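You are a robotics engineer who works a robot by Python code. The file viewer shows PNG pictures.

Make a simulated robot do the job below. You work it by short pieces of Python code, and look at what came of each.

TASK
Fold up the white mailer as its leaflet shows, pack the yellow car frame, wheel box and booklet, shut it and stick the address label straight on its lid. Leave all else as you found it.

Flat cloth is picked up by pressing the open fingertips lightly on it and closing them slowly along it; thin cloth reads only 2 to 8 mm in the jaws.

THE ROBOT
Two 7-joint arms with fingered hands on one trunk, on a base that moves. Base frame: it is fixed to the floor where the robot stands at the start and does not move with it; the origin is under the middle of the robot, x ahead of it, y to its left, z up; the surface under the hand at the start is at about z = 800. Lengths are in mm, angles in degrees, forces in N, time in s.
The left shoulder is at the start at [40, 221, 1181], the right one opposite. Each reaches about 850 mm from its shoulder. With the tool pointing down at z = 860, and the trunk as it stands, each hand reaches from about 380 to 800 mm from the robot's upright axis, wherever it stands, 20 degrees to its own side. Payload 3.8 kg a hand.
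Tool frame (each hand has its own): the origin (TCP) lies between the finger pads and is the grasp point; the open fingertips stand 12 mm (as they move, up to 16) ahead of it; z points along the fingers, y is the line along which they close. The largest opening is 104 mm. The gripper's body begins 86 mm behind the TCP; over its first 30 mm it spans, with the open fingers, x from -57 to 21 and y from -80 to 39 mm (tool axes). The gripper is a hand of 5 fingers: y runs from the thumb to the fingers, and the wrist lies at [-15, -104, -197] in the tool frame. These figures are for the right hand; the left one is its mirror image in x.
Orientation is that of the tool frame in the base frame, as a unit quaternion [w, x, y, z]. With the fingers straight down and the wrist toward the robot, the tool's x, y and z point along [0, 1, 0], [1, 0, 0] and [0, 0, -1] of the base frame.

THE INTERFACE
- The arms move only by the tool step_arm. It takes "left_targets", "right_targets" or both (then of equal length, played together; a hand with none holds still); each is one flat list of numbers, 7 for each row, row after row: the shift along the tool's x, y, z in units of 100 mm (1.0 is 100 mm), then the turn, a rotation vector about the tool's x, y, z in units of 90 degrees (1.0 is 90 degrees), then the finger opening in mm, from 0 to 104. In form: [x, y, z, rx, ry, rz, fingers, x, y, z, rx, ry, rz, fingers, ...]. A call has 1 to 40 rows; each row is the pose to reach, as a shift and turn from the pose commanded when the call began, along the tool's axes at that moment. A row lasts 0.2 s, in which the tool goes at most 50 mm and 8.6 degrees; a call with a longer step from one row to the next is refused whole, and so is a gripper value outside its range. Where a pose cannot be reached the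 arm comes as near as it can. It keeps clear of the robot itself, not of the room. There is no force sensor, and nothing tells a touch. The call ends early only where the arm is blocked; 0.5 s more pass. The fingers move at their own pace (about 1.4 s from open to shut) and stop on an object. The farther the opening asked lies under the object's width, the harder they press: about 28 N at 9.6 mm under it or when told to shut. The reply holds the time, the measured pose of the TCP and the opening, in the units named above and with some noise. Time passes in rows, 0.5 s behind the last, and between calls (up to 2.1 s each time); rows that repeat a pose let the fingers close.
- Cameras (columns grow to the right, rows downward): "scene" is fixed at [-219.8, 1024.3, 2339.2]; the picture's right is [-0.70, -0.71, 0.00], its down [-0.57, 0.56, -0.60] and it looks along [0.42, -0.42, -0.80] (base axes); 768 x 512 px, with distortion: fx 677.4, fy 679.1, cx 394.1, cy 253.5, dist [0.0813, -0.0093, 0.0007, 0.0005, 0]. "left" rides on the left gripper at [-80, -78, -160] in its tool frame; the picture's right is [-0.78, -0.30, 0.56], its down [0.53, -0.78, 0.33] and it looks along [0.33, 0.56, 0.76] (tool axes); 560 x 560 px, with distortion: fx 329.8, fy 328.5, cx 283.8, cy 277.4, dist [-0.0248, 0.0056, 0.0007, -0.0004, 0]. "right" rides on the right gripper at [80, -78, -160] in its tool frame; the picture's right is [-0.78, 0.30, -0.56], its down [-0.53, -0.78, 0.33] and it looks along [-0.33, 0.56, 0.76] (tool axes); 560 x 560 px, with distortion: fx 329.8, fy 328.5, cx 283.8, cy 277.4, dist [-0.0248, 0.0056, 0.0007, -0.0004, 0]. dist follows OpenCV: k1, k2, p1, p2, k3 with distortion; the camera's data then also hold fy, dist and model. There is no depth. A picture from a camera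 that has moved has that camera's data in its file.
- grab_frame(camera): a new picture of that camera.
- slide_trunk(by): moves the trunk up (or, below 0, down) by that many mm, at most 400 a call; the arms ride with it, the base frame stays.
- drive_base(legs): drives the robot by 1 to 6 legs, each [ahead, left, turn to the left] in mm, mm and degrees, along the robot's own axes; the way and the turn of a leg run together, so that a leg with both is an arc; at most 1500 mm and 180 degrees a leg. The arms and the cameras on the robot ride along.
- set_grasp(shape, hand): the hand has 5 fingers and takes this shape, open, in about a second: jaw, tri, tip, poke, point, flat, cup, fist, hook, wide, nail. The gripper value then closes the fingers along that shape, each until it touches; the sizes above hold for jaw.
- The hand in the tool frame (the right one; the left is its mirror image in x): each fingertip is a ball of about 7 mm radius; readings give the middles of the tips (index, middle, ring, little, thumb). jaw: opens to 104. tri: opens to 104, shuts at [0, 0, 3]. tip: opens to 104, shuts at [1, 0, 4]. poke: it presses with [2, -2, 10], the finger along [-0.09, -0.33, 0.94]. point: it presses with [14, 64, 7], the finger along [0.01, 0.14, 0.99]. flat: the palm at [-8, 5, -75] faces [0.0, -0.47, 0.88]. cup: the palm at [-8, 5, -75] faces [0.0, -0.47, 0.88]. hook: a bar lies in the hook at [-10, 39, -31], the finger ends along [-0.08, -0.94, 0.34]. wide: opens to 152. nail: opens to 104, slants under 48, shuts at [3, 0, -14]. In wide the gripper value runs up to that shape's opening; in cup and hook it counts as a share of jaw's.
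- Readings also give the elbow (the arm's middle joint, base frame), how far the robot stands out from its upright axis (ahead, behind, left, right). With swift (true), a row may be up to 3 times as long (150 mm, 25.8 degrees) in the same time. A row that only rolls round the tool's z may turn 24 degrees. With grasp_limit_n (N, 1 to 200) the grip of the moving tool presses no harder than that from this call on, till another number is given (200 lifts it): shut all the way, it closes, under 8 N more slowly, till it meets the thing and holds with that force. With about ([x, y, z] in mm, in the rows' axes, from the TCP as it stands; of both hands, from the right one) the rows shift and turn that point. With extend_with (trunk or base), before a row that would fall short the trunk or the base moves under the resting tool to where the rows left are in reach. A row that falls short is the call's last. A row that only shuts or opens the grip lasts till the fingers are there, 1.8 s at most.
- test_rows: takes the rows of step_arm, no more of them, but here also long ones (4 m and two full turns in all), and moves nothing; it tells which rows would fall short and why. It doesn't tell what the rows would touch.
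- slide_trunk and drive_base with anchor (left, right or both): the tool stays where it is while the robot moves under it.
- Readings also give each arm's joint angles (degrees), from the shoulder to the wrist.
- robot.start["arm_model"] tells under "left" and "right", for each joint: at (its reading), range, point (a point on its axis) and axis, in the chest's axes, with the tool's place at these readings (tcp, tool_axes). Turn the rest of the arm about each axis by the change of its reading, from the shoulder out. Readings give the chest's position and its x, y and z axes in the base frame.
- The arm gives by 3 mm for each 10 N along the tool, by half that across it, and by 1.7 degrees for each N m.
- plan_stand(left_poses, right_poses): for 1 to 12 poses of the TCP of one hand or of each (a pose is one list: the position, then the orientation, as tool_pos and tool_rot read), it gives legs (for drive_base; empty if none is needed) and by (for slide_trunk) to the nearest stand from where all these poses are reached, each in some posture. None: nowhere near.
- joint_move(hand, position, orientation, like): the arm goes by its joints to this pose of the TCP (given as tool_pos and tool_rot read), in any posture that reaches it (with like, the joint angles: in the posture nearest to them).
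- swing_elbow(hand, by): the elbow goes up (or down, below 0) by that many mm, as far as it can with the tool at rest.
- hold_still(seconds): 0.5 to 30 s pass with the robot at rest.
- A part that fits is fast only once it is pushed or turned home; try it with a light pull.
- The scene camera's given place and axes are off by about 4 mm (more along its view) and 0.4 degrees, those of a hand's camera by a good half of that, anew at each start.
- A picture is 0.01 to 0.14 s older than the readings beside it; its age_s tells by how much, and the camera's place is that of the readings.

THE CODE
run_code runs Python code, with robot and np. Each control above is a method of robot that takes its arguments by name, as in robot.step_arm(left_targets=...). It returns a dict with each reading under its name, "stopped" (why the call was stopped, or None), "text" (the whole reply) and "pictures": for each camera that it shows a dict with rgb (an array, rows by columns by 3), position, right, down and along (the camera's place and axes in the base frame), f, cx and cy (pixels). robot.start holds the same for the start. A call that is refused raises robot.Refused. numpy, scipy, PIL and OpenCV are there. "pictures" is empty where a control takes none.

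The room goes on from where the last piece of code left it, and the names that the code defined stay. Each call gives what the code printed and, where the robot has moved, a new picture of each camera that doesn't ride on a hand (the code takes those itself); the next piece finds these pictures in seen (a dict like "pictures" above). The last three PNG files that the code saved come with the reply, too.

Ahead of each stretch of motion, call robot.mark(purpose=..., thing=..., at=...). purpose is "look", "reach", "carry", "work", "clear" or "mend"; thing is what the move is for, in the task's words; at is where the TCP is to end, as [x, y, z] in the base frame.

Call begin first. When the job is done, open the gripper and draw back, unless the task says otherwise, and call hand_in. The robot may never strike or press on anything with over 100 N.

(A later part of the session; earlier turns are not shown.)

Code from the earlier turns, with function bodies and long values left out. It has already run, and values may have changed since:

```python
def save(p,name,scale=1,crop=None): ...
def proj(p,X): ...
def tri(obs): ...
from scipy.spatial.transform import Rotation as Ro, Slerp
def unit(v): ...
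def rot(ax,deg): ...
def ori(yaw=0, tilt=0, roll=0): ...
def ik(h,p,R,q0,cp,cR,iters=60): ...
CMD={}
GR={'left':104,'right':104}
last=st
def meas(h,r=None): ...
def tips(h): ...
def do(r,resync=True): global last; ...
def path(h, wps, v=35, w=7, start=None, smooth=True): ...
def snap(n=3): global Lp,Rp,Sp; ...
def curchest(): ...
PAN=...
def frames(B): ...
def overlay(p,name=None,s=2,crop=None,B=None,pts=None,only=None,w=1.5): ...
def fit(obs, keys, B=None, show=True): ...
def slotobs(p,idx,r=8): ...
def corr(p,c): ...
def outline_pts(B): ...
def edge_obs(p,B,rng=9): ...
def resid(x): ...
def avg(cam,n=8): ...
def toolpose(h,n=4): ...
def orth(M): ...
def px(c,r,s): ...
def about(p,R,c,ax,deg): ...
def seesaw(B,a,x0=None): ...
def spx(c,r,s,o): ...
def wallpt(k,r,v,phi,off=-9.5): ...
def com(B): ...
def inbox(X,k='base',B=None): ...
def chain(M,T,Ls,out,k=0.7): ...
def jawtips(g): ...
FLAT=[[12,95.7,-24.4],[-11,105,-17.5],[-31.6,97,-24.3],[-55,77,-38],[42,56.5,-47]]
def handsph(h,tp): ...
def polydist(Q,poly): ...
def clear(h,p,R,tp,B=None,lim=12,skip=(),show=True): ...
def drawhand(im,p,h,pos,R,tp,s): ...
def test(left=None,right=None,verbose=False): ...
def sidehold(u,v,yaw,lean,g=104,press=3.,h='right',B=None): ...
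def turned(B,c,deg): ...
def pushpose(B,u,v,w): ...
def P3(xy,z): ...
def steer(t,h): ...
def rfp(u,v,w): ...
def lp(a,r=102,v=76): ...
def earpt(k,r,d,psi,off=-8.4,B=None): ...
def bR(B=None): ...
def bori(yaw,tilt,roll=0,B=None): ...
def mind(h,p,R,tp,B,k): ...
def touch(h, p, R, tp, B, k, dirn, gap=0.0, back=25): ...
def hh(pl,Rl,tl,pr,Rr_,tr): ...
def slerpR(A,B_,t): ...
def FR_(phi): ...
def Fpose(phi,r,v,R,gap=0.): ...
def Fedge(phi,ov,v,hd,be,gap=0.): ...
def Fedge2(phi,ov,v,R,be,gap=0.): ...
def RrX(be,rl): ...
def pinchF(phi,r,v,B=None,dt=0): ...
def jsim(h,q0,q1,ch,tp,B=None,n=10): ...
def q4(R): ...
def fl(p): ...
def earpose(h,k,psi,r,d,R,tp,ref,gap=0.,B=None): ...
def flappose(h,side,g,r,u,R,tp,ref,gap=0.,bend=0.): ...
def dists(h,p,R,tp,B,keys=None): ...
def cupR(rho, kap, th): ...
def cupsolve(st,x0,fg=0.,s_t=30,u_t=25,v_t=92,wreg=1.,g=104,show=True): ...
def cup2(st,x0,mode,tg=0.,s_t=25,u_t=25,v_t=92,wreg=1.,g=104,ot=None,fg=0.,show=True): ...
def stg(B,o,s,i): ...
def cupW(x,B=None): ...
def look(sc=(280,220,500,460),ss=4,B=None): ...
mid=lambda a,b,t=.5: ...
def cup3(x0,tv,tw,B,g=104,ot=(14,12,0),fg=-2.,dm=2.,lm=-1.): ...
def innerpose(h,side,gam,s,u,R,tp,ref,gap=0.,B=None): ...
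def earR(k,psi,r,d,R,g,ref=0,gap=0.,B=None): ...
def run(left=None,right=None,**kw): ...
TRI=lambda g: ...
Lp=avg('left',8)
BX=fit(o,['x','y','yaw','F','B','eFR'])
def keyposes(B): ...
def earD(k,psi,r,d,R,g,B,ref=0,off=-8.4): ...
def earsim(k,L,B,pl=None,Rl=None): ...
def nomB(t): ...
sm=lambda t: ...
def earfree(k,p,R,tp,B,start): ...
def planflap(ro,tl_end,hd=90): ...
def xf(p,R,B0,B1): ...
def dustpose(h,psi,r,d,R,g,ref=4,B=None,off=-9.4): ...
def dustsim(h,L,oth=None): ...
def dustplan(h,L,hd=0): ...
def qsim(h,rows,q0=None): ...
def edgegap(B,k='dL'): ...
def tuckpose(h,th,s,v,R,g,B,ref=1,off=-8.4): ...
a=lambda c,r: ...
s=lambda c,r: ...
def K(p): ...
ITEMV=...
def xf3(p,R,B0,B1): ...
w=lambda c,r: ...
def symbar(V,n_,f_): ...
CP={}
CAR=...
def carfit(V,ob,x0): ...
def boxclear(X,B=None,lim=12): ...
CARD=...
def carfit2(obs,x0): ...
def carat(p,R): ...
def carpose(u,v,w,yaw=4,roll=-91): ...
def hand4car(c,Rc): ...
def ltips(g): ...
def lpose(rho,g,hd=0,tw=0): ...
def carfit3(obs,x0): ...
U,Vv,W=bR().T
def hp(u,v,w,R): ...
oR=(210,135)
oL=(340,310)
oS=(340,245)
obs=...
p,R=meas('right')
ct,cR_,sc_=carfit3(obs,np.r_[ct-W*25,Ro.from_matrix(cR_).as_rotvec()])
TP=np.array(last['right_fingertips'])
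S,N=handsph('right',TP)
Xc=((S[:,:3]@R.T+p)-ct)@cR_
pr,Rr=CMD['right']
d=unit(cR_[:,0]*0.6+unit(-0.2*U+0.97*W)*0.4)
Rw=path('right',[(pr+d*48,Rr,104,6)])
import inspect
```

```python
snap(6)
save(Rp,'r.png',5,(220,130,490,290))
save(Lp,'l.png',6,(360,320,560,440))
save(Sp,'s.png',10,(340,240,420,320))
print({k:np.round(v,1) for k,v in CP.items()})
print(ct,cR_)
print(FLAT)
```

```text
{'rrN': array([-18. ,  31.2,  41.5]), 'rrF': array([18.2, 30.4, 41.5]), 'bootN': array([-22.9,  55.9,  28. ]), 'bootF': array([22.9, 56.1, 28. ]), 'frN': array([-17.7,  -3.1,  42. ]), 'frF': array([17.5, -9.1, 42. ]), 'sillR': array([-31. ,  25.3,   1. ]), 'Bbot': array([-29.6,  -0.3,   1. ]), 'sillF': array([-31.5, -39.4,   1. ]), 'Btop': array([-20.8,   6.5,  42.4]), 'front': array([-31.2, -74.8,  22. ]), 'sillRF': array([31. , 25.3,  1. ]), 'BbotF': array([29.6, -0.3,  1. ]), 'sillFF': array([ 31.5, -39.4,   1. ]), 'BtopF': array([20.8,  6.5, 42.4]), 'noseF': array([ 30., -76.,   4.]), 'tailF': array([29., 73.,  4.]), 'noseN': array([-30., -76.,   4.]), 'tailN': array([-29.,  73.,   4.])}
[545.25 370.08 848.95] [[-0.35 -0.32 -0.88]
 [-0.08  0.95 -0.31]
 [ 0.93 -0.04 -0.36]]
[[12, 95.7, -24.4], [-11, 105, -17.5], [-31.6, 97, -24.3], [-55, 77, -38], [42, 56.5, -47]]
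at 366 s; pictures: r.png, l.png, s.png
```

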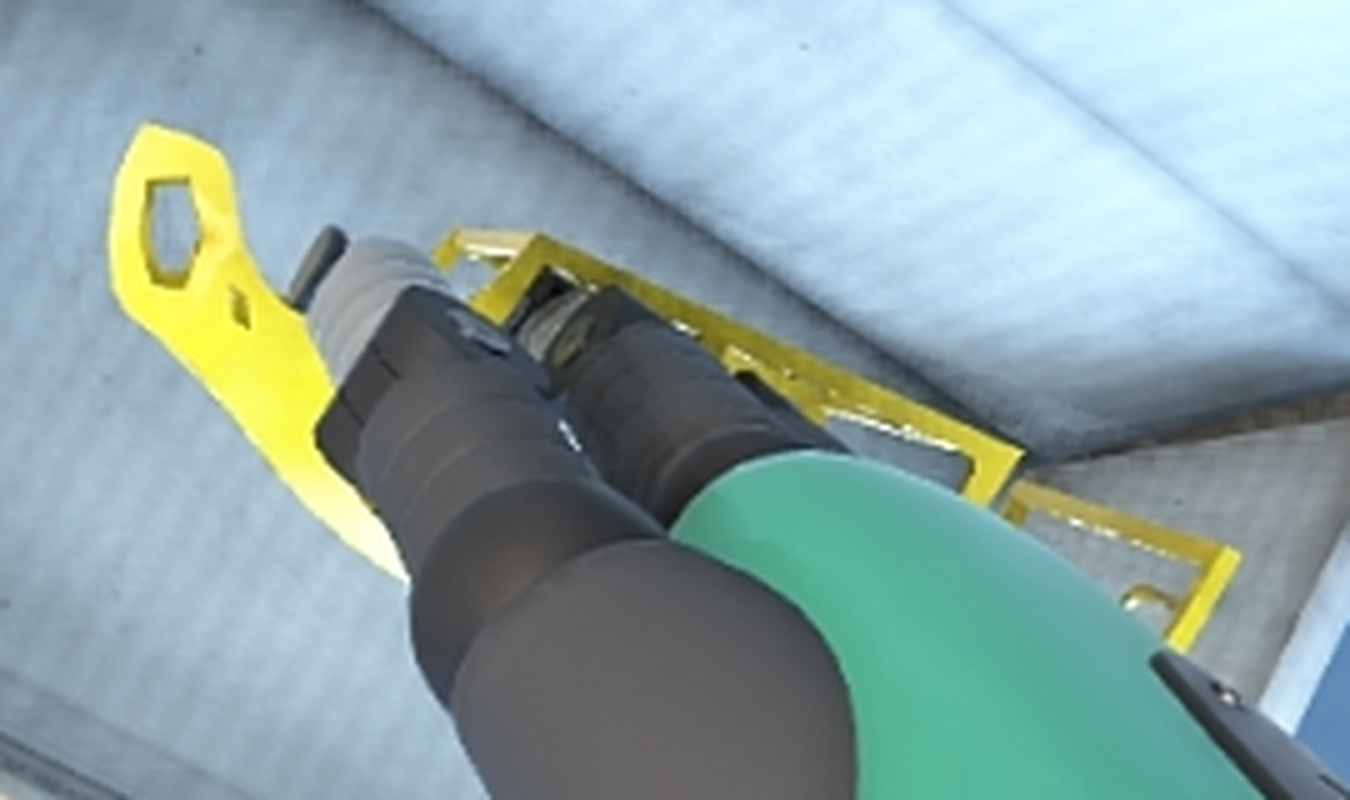

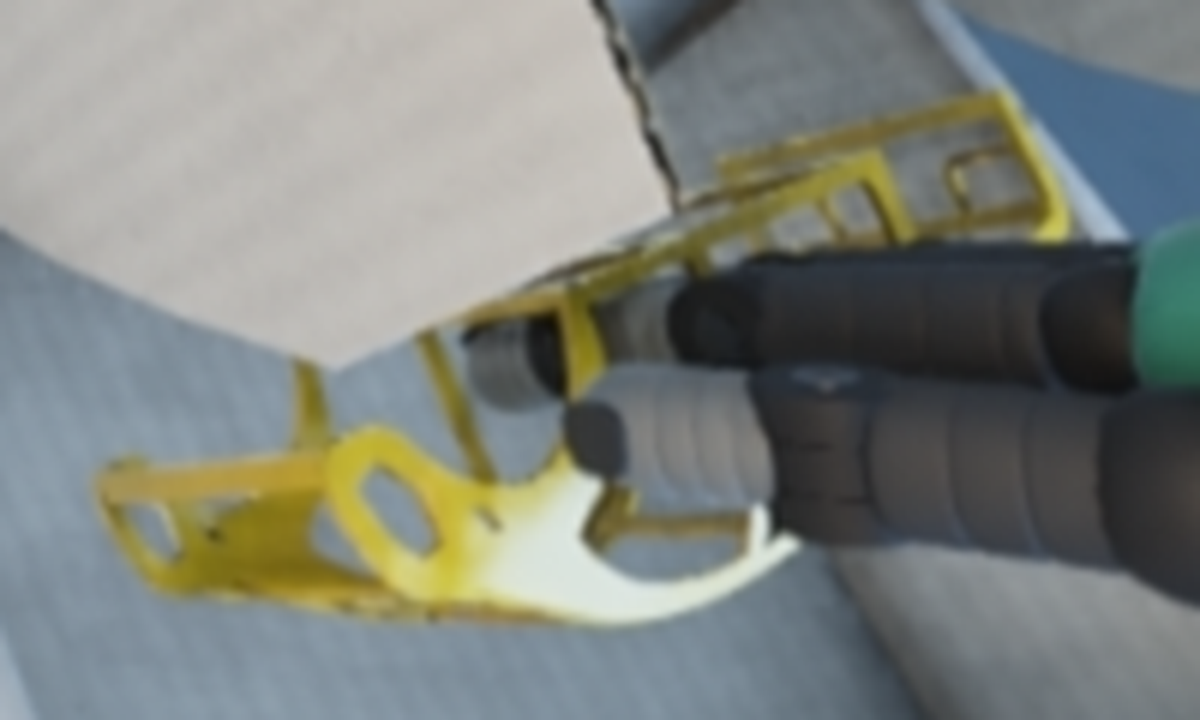

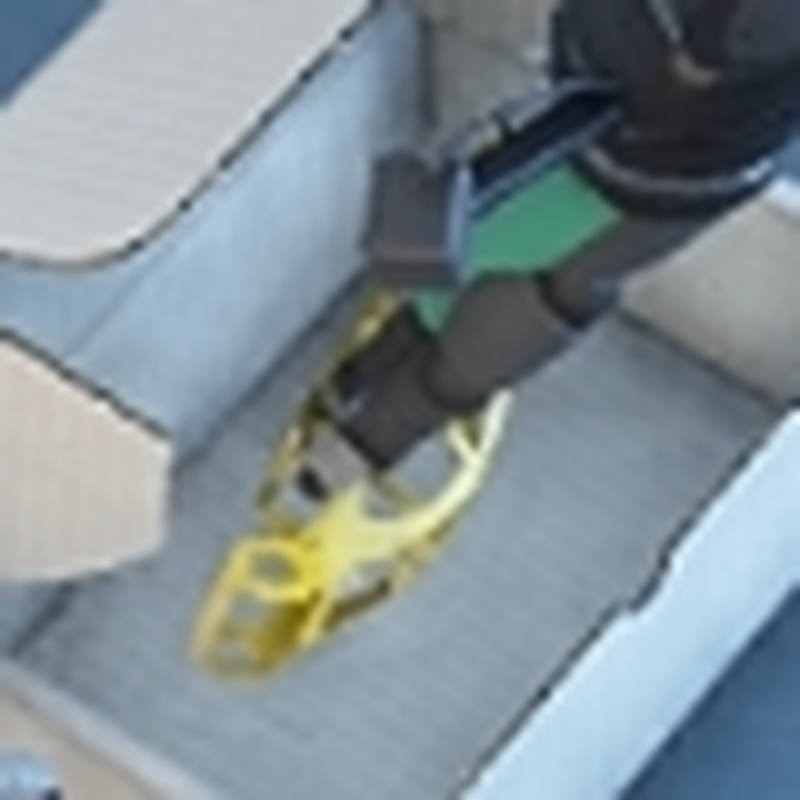

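```python
o=[(Rp,'sillRF',np.array([328,177.])),(Rp,'sillFF',np.array([425,221.])),(Rp,'noseF',np.array([468,240.4])),(Rp,'sillR',np.array([311,176.4])),
   (Lp,'sillRF',np.array([454.2,368.3])),(Lp,'sillFF',np.array([506.3,345.3])),(Lp,'noseF',np.array([526.7,335.5])),(Lp,'noseN',np.array([480.3,346.3])),
   (Lp,'tailF',np.array([415,395.])),(Lp,'tailN',np.array([376.7,399.2]))]
ct,cR_,sc=carfit3(o,np.r_[ct,Ro.from_matrix(cR_).as_rotvec()])
print(ct,cR_,sc)
p,R=meas('right')
print('car in tool',R.T@(ct-p),R.T@cR_)
T=tips('right')
print('tips in car',(T-ct)@cR_)
for k in ('sillRF','sillFF','noseF','noseN','tailF','tailN','sillR','sillF','rrN','rrF'):
    X=cR_@(CP[k]*sc)+ct; print(k,X,inbox(X))
```

```text
res [ 0.4  2.3 -2.1 -3.  -0.7  1.4  0.   1.2  2.2  0.  -1.  -2.2  2.6 -1.5 -1.1  0.4 -0.7 -0.9 -1.7 -0.6] scale 0.999
[533.69 363.59 892.1 ] [[-0.28 -0.32 -0.91]
 [-0.02  0.94 -0.33]
 [ 0.96 -0.07 -0.27]] 0.9993704697127078
car in tool [ -1.1  104.63 -37.43] [[ 0.1   0.95 -0.29]
 [-0.73 -0.13 -0.67]
 [-0.67  0.28  0.69]]
tips in car [[ -0.87  18.48   9.8 ]
 [-15.02  -5.36  12.98]
 [ -5.52 -26.25  22.07]
 [ 15.34 -43.56  41.98]
 [ 45.13  42.06  12.68]]
sillRF [516.04 386.44 919.8 ] [ 10.43  27.7  118.5 ]
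sillFF [536.65 325.35 924.83] [ 21.07 -35.89 123.53]
noseF [546.08 289.85 925.16] [ 24.75 -72.43 123.86]
noseN [562.78 291.22 867.59] [ 41.46 -73.73  66.29]
tailF [498.61 430.52 913.7 ] [  0.2   73.99 112.4 ]
tailN [514.75 431.85 858.04] [16.35 72.74 56.74]
sillR [533.31 387.86 860.29] [27.7  26.36 58.99]
sillF [554.16 326.83 864.39] [ 38.6  -37.2   63.09]
rrN [491.18 379.83 861.39] [-15.18  25.12  60.09]
rrF [481.35 378.28 896.18] [-25.13  25.15  94.88]
at 366 s; pictures: none, as the robot has not moved
```

```python
p,R=meas('right')
cT=R.T@(ct-p); cRT=R.T@cR_
cT=cT-6*cRT[:,0]   # known bias: fits read too shallow-deep along the fingers
print(CAR.shape if hasattr(CAR,'shape') else type(CAR), CARD.shape if hasattr(CARD,'shape') else type(CARD))
def carside(psi):
    h_=np.array([np.cos(np.radians(psi)),np.sin(np.radians(psi)),0]);x=np.array([0,0,1.]);z=-h_;return np.c_[x,np.cross(z,x),z]
def handfor(P,Rc,cp=(31,-18,2)):
    c=np.asarray(P,float)-Rc@np.array(cp,float);Rt=Rc@cRT.T;return c-Rt@cT,Rt
ch=curchest()
for psi in (60,70,80,90):
    pt,Rt=handfor([390,95,863+10],carside(psi))
    r=ik('right',pt,Rt,last['right_joint angles'],*ch)
    print(psi,pt,Rt[:,1],Rt[:,2],r[0].round(),round(r[1],1),round(r[2]),'wrist',pt+Rt@[-15,-104,-197],'elb',r[3][3])
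for yaw in (-50,-60,-70,-80,-90,-100):
  for tl in (5,15,25):
    Rl=ori(yaw,tl,0);pl=np.array([390,95,870.])-Rl@[-14,64,0]
    r=ik('left',pl,Rl,last['left_joint angles'],*ch)
    print(yaw,tl,pl,r[0].round(),round(r[1],1),round(r[2]),'wrist',pl+Rl@[15,-104,-197])
```

```text
(18, 3) (104, 3)
60 [306.49  35.63 899.84] [ 0.44  0.51 -0.73] [-0.58 -0.46 -0.67] [ 92.  60. -98. 111.  91. -90.   8.] 0.0 25 wrist [ 385.49   61.41 1107.07] elb [ 164.48 -175.8  1166.5 ]
70 [318.07  22.04 899.84] [ 0.35  0.58 -0.73] [-0.49 -0.55 -0.67] [ 93.  59. -99. 110.  90. -90.  -3.] 0.0 25 wrist [ 391.4    61.13 1107.07] elb [ 168.06 -173.31 1168.75]
80 [331.83  10.65 899.84] [ 0.24  0.63 -0.73] [-0.39 -0.63 -0.67] [  94.   58. -100.  108.   88.  -91.  -13.] 0.0 24 wrist [ 397.25   61.89 1107.07] elb [ 172.12 -170.31 1170.59]
90 [347.37   1.84 899.84] [ 0.13  0.67 -0.73] [-0.28 -0.69 -0.67] [  95.   57. -101.  107.   87.  -91.  -23.] 0.0 24 wrist [ 402.89   63.65 1107.07] elb [ 176.5  -166.92 1171.92]
-50 5 [359.74 152.84 864.42] [ 67.  20. -84. 108.  36. -60.  41.] 0.0 36 wrist [ 293.6   255.   1051.61]
-50 15 [360.99 151.36 853.44] [ 56.  24. -81. 111.  22. -52.  42.] 0.0 33 wrist [ 275.13  277.01 1016.81]
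-50 25 [363.44 148.43 842.95] [ 47.  27. -78. 111.   7. -41.  45.] 0.0 33 wrist [260.83 294.06 977.54]
-60 5 [370.25 157.21 864.42] [ 68.  22. -83. 104.  47. -53.  25.] 0.0 40 wrist [ 322.85  269.31 1051.61]
-60 15 [371.21 155.54 853.44] [ 59.  26. -80. 107.  37. -43.  25.] 0.0 37 wrist [ 308.48  294.19 1016.81]
-60 25 [373.12 152.23 842.95] [ 51.  29. -78. 107.  26. -31.  27.] 0.0 37 wrist [297.36 313.46 977.54]
-70 5 [381.35 159.7  864.42] [ 69.  22. -82.  99.  61. -50.   6.] 0.0 45 wrist [ 354.14  278.32 1051.61]
-70 15 [382.01 157.88 853.44] [ 62.  26. -80. 101.  57. -38.   3.] 0.0 43 wrist [ 344.31  305.32 1016.81]
-70 25 [383.32 154.29 842.95] [ 57.  29. -80. 101.  56. -24.  -2.] 0.0 43 wrist [336.7  326.23 977.54]
-80 5 [392.72 160.22 864.42] [ 69.  20. -80.  92.  75. -50. -14.] 0.0 43 wrist [ 386.52  281.76 1051.61]
-80 15 [393.05 158.31 853.44] [ 62.  24. -77.  94.  77. -40. -23.] 0.0 47 wrist [ 381.53  310.06 1016.81]
-80 25 [393.72 154.55 842.95] [ 54.  26. -72.  93.  85. -32. -38.] 0.0 49 wrist [377.66 331.97 977.54]
-90 5 [404.   158.76 864.42] [ 70.  17. -78.  84.  86. -54. -33.] 0.0 40 wrist [ 419.    279.53 1051.61]
-90 15 [404.   156.82 853.44] [ 63.  20. -74.  84.  92. -47. -44.] 0.0 43 wrist [ 419.    308.26 1016.81]
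-90 25 [404.   153.   842.95] [ 54.  20. -67.  82.  99. -45. -58.] 0.0 43 wrist [419.   330.52 977.54]
-100 5 [414.86 155.36 864.42] [ 71.  12. -77.  73.  96. -60. -50.] 0.0 35 wrist [ 450.6   271.69 1051.61]
-100 15 [414.52 153.45 853.44] [ 64.  14. -71.  73. 101. -57. -60.] 0.0 37 wrist [ 455.59  299.99 1016.81]
-100 25 [413.86 149.69 842.95] [ 57.  13. -64.  69. 107. -57. -72.] 0.0 36 wrist [459.46 321.9  977.54]
at 366 s; pictures: none, as the robot has not moved
```

```python
robot.mark(purpose='mend',thing='yellow car frame',at=[382,170,900])
do(robot.set_grasp(shape='point',hand='left'),False); GR['left']=104
print(last['left_fingertips'],last['left_opening'])
POINTL=np.array(last['left_fingertips']); 
```

```text
[[-13.6, 62.3, 1.4], [10.1, -8.2, -52.4], [25.7, -11.2, -57.3], [36.4, -10.4, -61.2], [-19.0, 34.1, -27.0]] 0.0
at 368 s; pictures: scene
```

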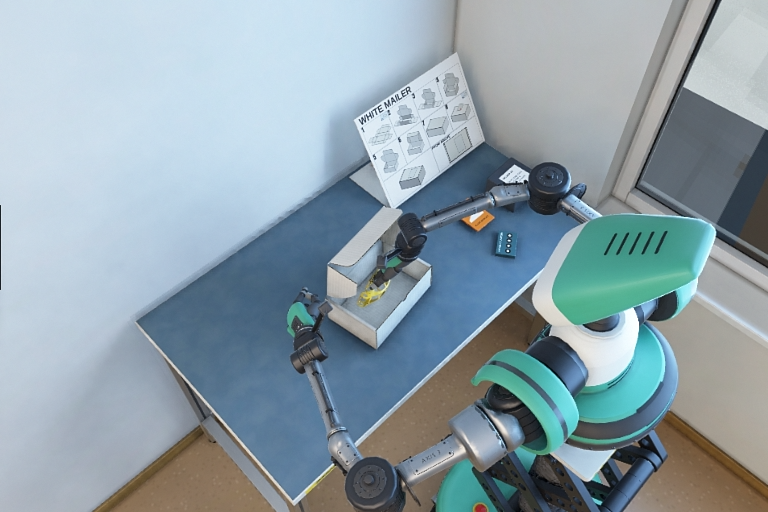

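```python
p0,R0=CMD['right']
fing=np.array([-11,100,-25.])   # point between right fingertips (tool)
f0=p0+R0@fing
U=bR()@[1,0,0];Vv=bR()@[0,1,0];W=np.array([0,0,1.])
PP=np.array([385,95,863.])
pe,Re=handfor(PP+[0,0,14],carside(85))
fe=pe+Re@fing
def fp(f,R): return (np.asarray(f)-R@fing,R)
R1=R0
R2=rot([0,0,1],12)@R0
R3=rot([0,0,1],45)@R0
wR=[fp(f0+68*W-42*U,R1),fp(f0+72*W-95*U-55*Vv,R2),fp([405,190,f0[2]+62],R3),fp([390,105,fe[2]+50],slerpR(R3,Re,0.8)),(pe,Re,None,18)]
rr=path('right',wR,v=28,w=6)
tR=np.array(last['right_fingertips'])
def carpts(p,R): return (CARD@cRT.T+cT)@R.T+p
def carclear(X):
    T=frames(BX);o={}
    for k in PAN:
        d=polydist((X-T[k][1])@T[k][0],PAN[k][3]).min()
        if d<25:o[k]=round(float(d))
    return o
tipL=POINTL[0].copy()
RlH=ori(-72,12,0)
plH=PP+[-5,45,55]-RlH@tipL
pl0,Rl0=CMD['left']
wL=[(pl0+[-60,10,15],slerpR(Rl0,RlH,.25)),(np.array([385,480,990.]),slerpR(Rl0,RlH,.7)),(np.array([355,330,975.]),RlH),(plH,RlH)]
ll=path('left',wL,v=32,w=6)
print(len(rr),len(ll))
n=max(len(rr),len(ll)+4)
ll=[(pl0,Rl0,104)]*(n-len(ll))+ll; rr=rr+[rr[-1]]*(n-len(rr))
for a_,b_ in zip(ll,rr):
    X=carpts(*b_[:2])
    print(b_[0].round(),'car',carclear(X),round(X[:,2].min()),'R',clear('right',b_[0],b_[1],tR,lim=20,show=False),'L',clear('left',a_[0],a_[1],POINTL,lim=20,show=False),hh(a_[0],a_[1],POINTL,b_[0],b_[1],tR))
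print(qsim('right',rr),qsim('left',ll));test(ll,rr)
```

```text
19 20
[411. 353. 937.] car {} 871 R {} L {} (135, 'camera', 'camera')
[398. 350. 959.] car {} 893 R {} L {} (138, 'camera', 'camera')
[384. 348. 982.] car {} 916 R {} L {} (144, 'camera', 'camera')
[372. 324. 983.] car {'dR': 23} 917 R {} L {} (169, 'camera', 'camera')
[360. 301. 984.] car {'dR': 23} 918 R {} L {} (194, 'camera', 'camera')
[348. 277. 985.] car {} 920 R {} L {} (220, 'camera', 'camera')
[342. 253. 985.] car {} 919 R {} L {} (247, 'camera', 'camera')
[340. 228. 983.] car {} 918 R {} L {} (264, 'little3', 'thumb3')
[339. 203. 982.] car {} 916 R {} L {} (272, 'little3', 'thumb3')
[338. 178. 980.] car {} 914 R {} L {} (274, 'index3', 'index2')
[336. 153. 978.] car {} 912 R {} L {} (276, 'index3', 'index2')
[335. 128. 976.] car {} 911 R {} L {} (278, 'index3', 'index2')
[337. 103. 971.] car {} 901 R {} L {} (283, 'index3', 'index2')
[340.  78. 963.] car {} 888 R {} L {} (289, 'index3', 'index2')
[343.  53. 956.] car {} 877 R {} L {} (287, 'index3', 'index1')
[346.  28. 949.] car {} 865 R {} L {} (276, 'index3', 'index1')
[342.  20. 934.] car {} 848 R {} L {} (251, 'index3', 'index1')
[338.  13. 919.] car {} 832 R {} L {} (226, 'index3', 'palm')
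[334.   6. 904.] car {} 815 R {} L {} (199, 'index3', 'palm')
[334.   6. 904.] car {} 815 R {} L {} (167, 'index3', 'palm')
[334.   6. 904.] car {} 815 R {} L {} (139, 'index3', 'palm')
[334.   6. 904.] car {} 815 R {} L {} (112, 'index3', 'palm')
[334.   6. 904.] car {} 815 R {} L {} (86, 'index3', 'index1')
[334.   6. 904.] car {} 815 R {} L {} (62, 'index3', 'index1')
('emax 0 mmin 22 dq 9', array([  95.,   59., -100.,  109.,   88.,  -91.,  -17.])) ('emax 0 mmin 19 dq 11', array([ 59.,  32., -67., 110.,  64., -52.,  -4.]))
left 24 rows: every row is in reach
right 24 rows: every row is in reach
at 368 s; pictures: scene
```

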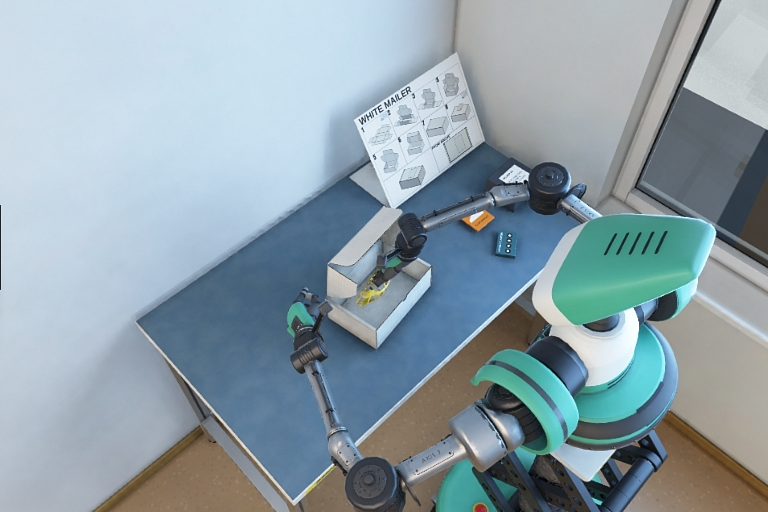

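```python
robot.mark(purpose='mend',thing='yellow car frame',at=pe.round().tolist())
print(run(ll,rr))
snap(4)
save(Rp,'r.png',2);save(Lp,'l.png',2);save(Sp,'s.png',5,(380,220,540,340))
print(last['right_fingertips'],last['left_fingertips'])
```

```text
t 373.3 stopped None base [-52.0, 281.6, 0.7] chest [-49.1, 282.8, 1185.7]
  left [373.7 204.3 906.9] dev [-0.31  1.86  0.48] 0.2deg open 0.0 q [ 66.  34. -75. 110.  66. -47.  -1.] elb [ 214.  644. 1056.]
  right [333.7   6.  904.3] dev [-0.71  0.09  0.46] 0.2deg open 0.2 q [  97.   59. -102.  110.   89.  -90.  -17.] elb [ 172. -170. 1177.]
True
[[12.2, 97.3, -25.0], [-10.6, 108.0, -20.6], [-32.5, 99.0, -23.6], [-54.7, 73.5, -33.1], [39.7, 57.7, -47.4]] [[-14.1, 59.7, 3.0], [9.8, -7.3, -58.1], [24.9, -9.2, -61.6], [37.0, -9.6, -66.5], [-17.5, 30.5, -27.0]]
at 374 s; pictures: scene, r.png, l.png, s.png
```

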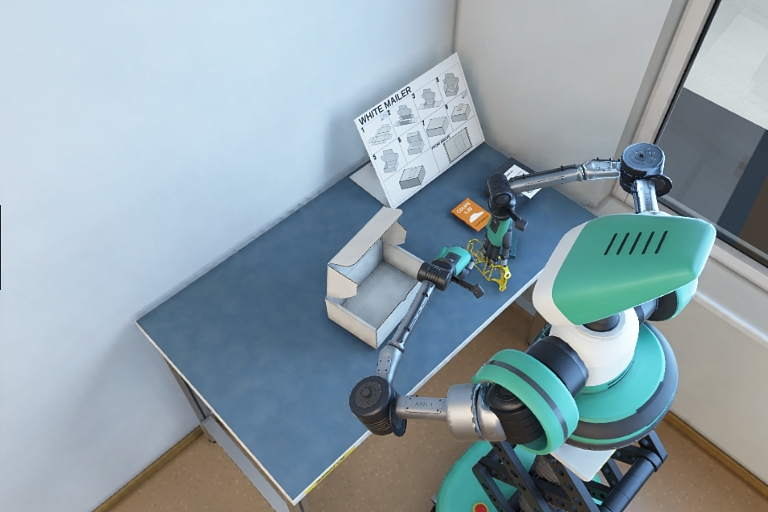

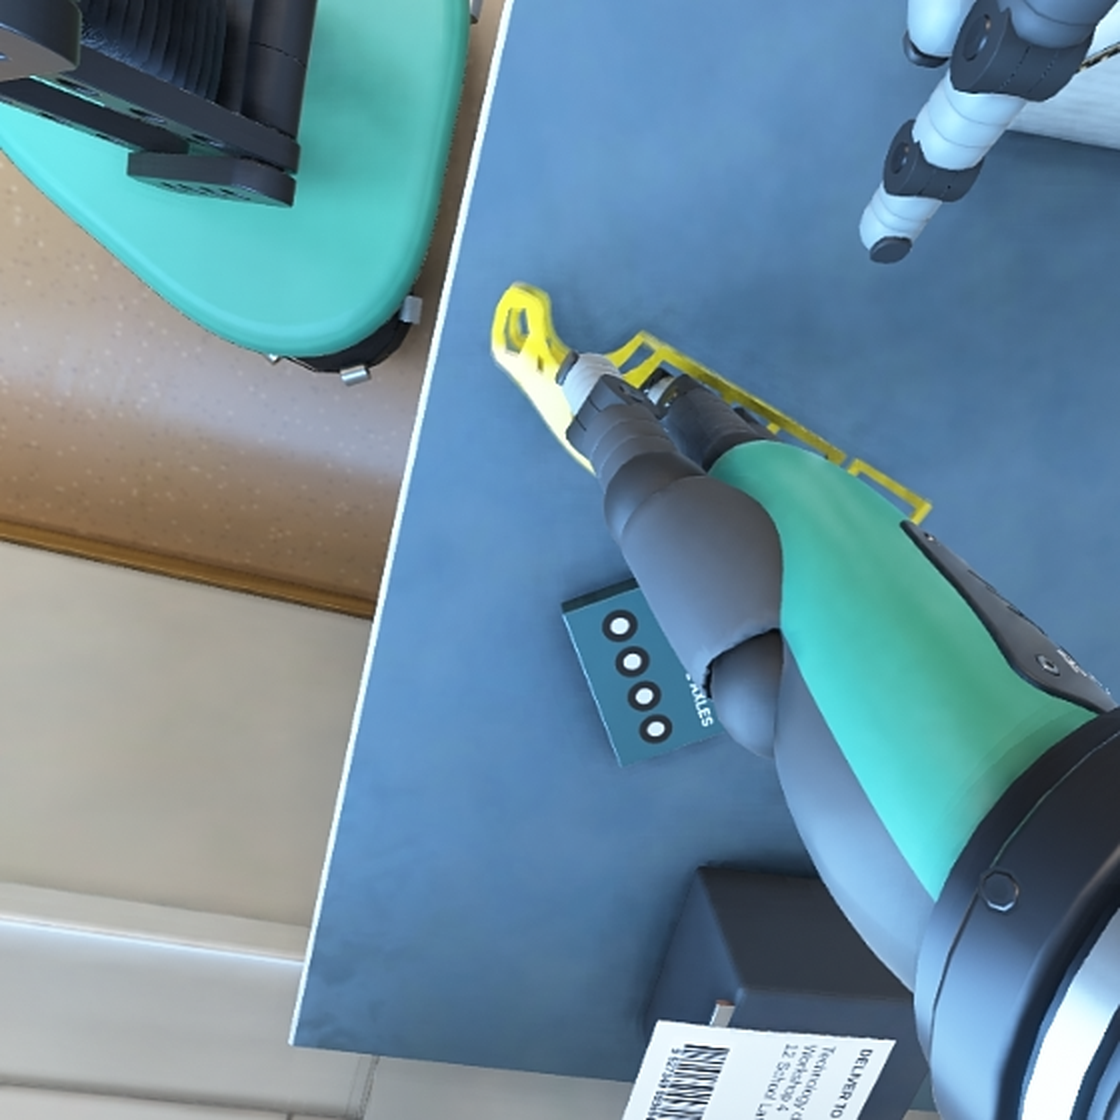

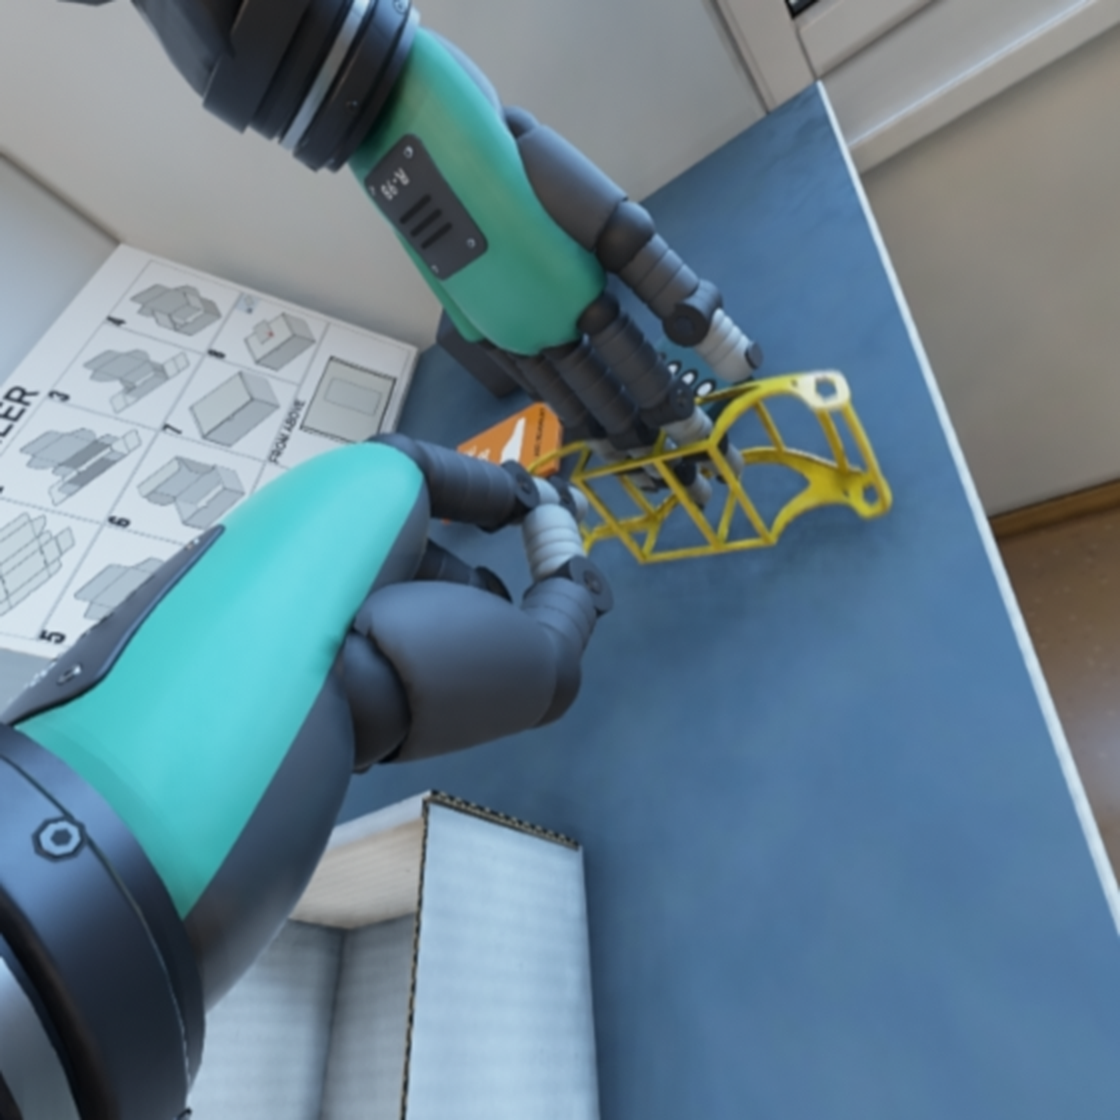

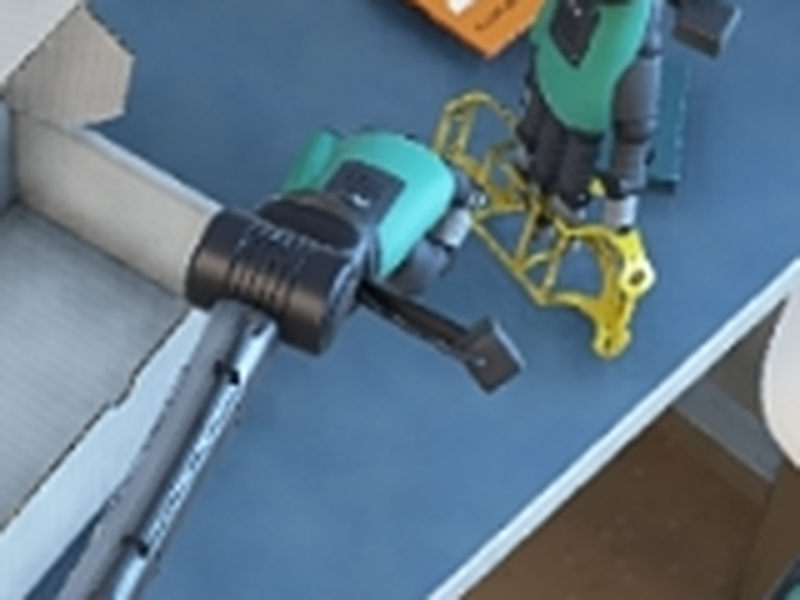

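```python
snap(8)
RpLab1=Rp; LpCar1=Lp; SpCar1=Sp
save(Lp,'l.png',6,(250,160,460,300))
save(Rp,'r.png',5,(230,125,490,285))
save(Sp,'s.png',14,(455,228,525,298))
print(tips('right'),tips('left'))
```

```text
[[349.02  90.62 850.95]
 [370.59  86.23 837.94]
 [390.13  74.17 844.44]
 [409.05  55.49 867.39]
 [323.77  89.73 897.72]] [[378.58 143.81 916.34]
 [376.88 225.56 962.24]
 [390.43 232.7  965.32]
 [401.48 237.79 970.07]
 [364.48 175.82 939.6 ]]
at 374 s; pictures: l.png, r.png, s.png
```

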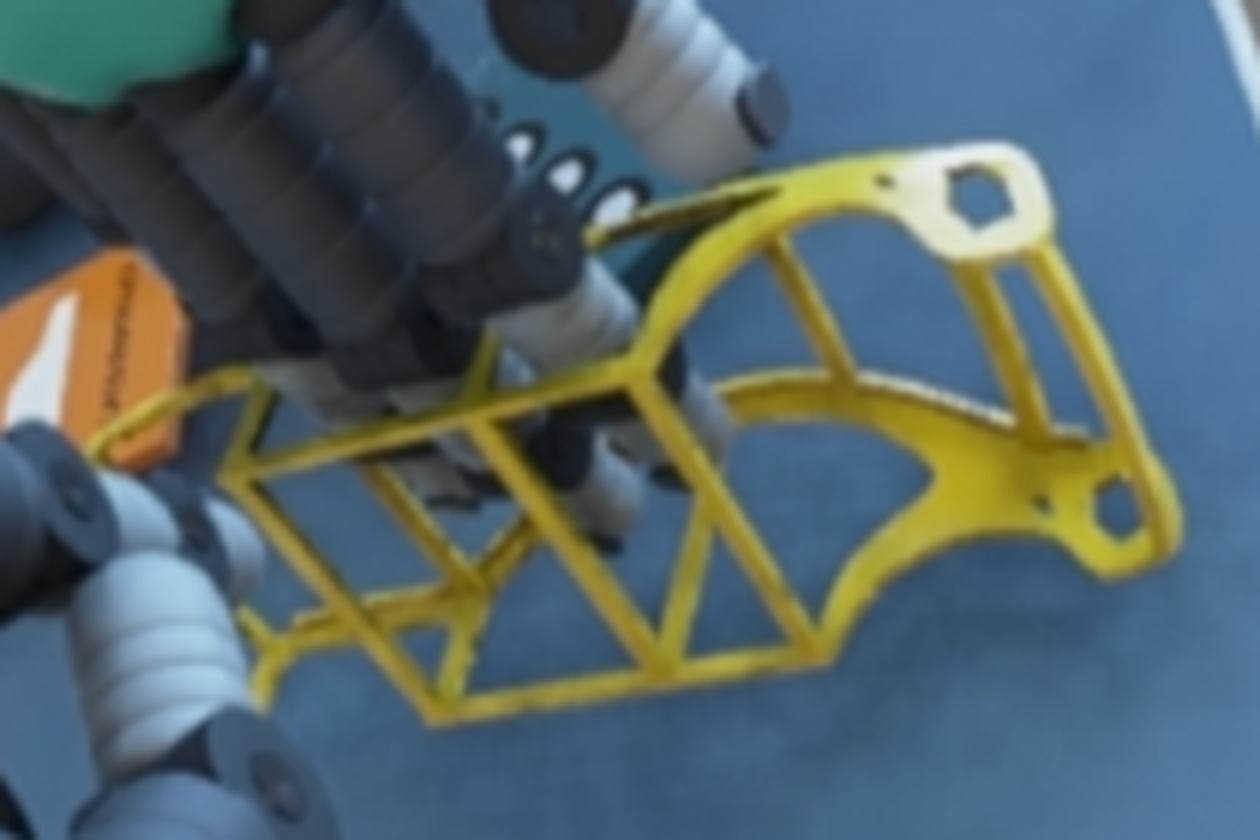

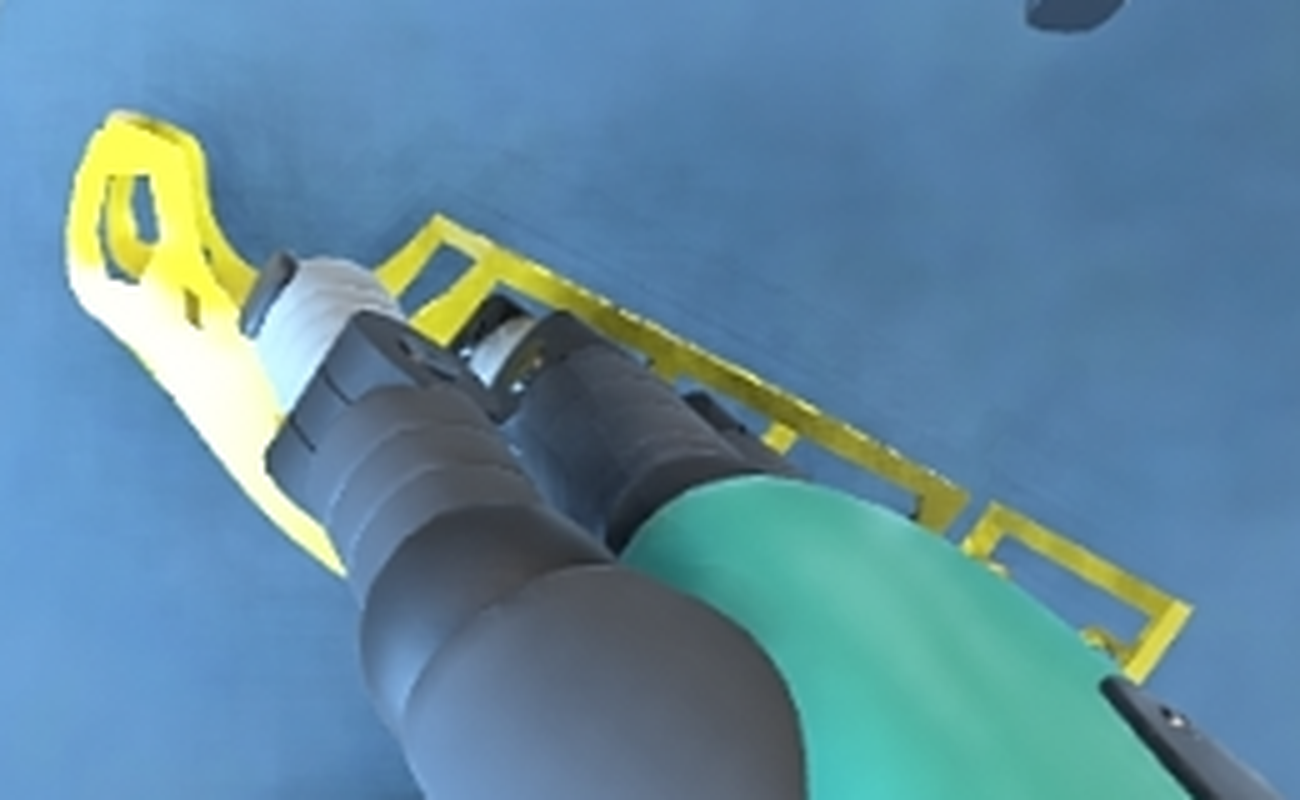

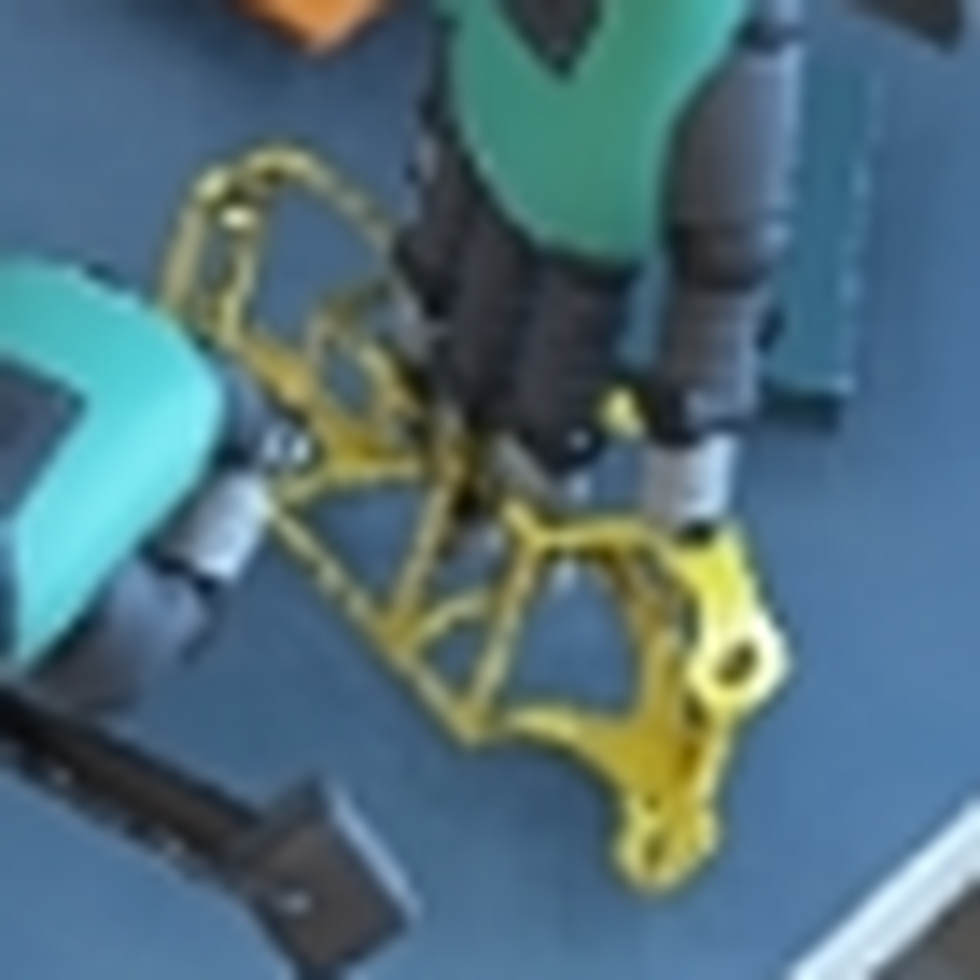

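```python
def cpx(c,r,s,o): return np.array([o[0]+(c+.5)/s-.5,o[1]+(r+.5)/s-.5])
l_=lambda c,r:cpx(c,r,6,(250,160));r_=lambda c,r:cpx(c,r,5,(230,125));s_=lambda c,r:cpx(c,r,14,(455,228))
o=[(Lp,'sillRF',l_(632,368)),(Lp,'BbotF',l_(478,418)),(Lp,'sillFF',l_(232,472)),(Lp,'sillR',l_(820,652)),(Lp,'Bbot',l_(665,672)),(Lp,'sillF',l_(437,715)),
(Rp,'sillRF',r_(497,262)),(Rp,'sillR',r_(438,226)),(Rp,'sillFF',r_(952,500)),(Rp,'noseF',r_(1180,612)),(Rp,'noseN',r_(998,512)),
(Sp,'sillRF',s_(530,540)),(Sp,'sillR',s_(472,730)),(Sp,'Bbot',s_(398,645)),(Sp,'sillF',s_(270,505)),(Sp,'BbotF',s_(450,462))]
p,R=meas('right')
ct,cR_,sc=carfit3(o,np.r_[p+R@cT,Ro.from_matrix(R@cRT).as_rotvec()])
print(ct,cR_,sc)
for k in ('sillRF','BbotF','sillFF','sillR','Bbot','sillF'):
    oo=[(V,c) for V,kk,c in o if kk==k]
    print(k,cR_@(CP[k]*sc)+ct,tri(*[x for x in oo]) if False else '')
print('tips in car',(tips('right')-ct)@cR_)
X=CARD@cR_.T+ct;print(X[:,2].min(),CARD[X[:,2].argmin()])
# check of camera agreement on the left fingertip and right thumb tip
for V,n in ((Lp,'L'),(Rp,'R'),(Sp,'S')): print(n,proj(V,tips('left')[0]),proj(V,tips('right')))
```

```text
res [ 1.1 -0.9 -2.   0.  -1.6  0.3 -0.1  0.4 -2.3  0.9 -0.5  1.3 -1.7  0.3 -0.4  0.7  0.3 -2.9 -1.1  1.3 -2.5  0.3  0.6 -0.4 -0.3 -0.3 -1.1 -1.  -1.3 -0.4 -0.2
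 -1.1] scale 1.010
[369.46 101.12 848.42] [[-0.06 -0.99 -0.14]
 [-0.09  0.14 -0.99]
 [ 0.99 -0.05 -0.1 ]] 1.0101260479939185
sillRF [342.13 101.02 878.24] 
BbotF [367.76  97.42 878.08] 
sillFF [406.71  91.56 881.87] 
sillR [345.97 106.59 815.96] 
Bbot [371.43 102.74 818.6 ] 
sillF [410.56  97.23 818.62] 
tips in car [[  4.7   18.57  12.94]
 [ -9.17  -2.75  15.53]
 [ -2.83 -24.12  24.08]
 [ 20.48 -46.61  37.64]
 [ 52.82  41.15  12.81]]
814.2934502387836 [-29.  70.  20.]
L [[283.24 253.23]] [[363.42 233.58]
 [347.96 246.88]
 [325.76 240.57]
 [296.42 219.84]
 [365.5  182.41]]
R [[443.87 110.25]] [[323.56 194.71]
 [345.59 207.45]
 [367.25 231.32]
 [393.87 269.42]
 [296.81 189.02]]
S [[473.31 258.47]] [[492.34 267.95]
 [486.81 265.21]
 [484.54 257.2 ]
 [484.67 244.43]
 [501.96 263.01]]
at 374 s; pictures: none, as the robot has not moved
```

```python
POINTL=np.array(last['left_fingertips']);tipL=POINTL[0].copy()
pr,Rr=CMD['right']
rr=path('right',[(pr+[0,0,-15],Rr)],v=6)
tgt=np.array([388,103,890.])
ll=path('left',[(tgt+[-3,14,10]-RlH@tipL,RlH),(tgt-RlH@tipL,RlH,None,9)],v=18)
tR=np.array(last['right_fingertips'])
print(len(ll),len(rr),hh(*ll[-1][:2],POINTL,*rr[-1][:2],tR),clear('left',*ll[-1][:2],POINTL,lim=30,show=False))
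robot.mark(purpose='mend',thing='yellow car frame',at=ll[-1][0].round().tolist())
print(run(ll,rr))
snap(5)
save(Lp,'l.png',6,(230,160,460,320))
save(Rp,'r.png',5,(230,105,490,285))
save(Sp,'s.png',14,(455,228,525,298))
print(tips('right'),tips('left')[0])
```

```text
4 3 (31, 'index3', 'ring1') {}
t 375.3 stopped None base [-52.0, 281.6, 0.7] chest [-49.0, 282.4, 1185.7]
  left [382.  164.4 882.2] dev [-1.17  0.91  1.68] 0.2deg open 0.0 q [ 64.  26. -77. 103.  62. -45.   0.] elb [ 225.  608. 1043.]
  right [334.3   4.4 889.4] dev [-0.11 -1.51  0.56] 0.2deg open 0.2 q [  95.   58. -103.  109.   87.  -89.  -17.] elb [ 174. -170. 1174.]
True
[[349.62  89.02 836.05]
 [371.41  83.36 823.87]
 [391.78  73.1  830.28]
 [408.64  53.7  852.88]
 [324.37  88.13 882.82]] [386.88 103.91 891.64]
at 375 s; pictures: scene, l.png, r.png, s.png
```

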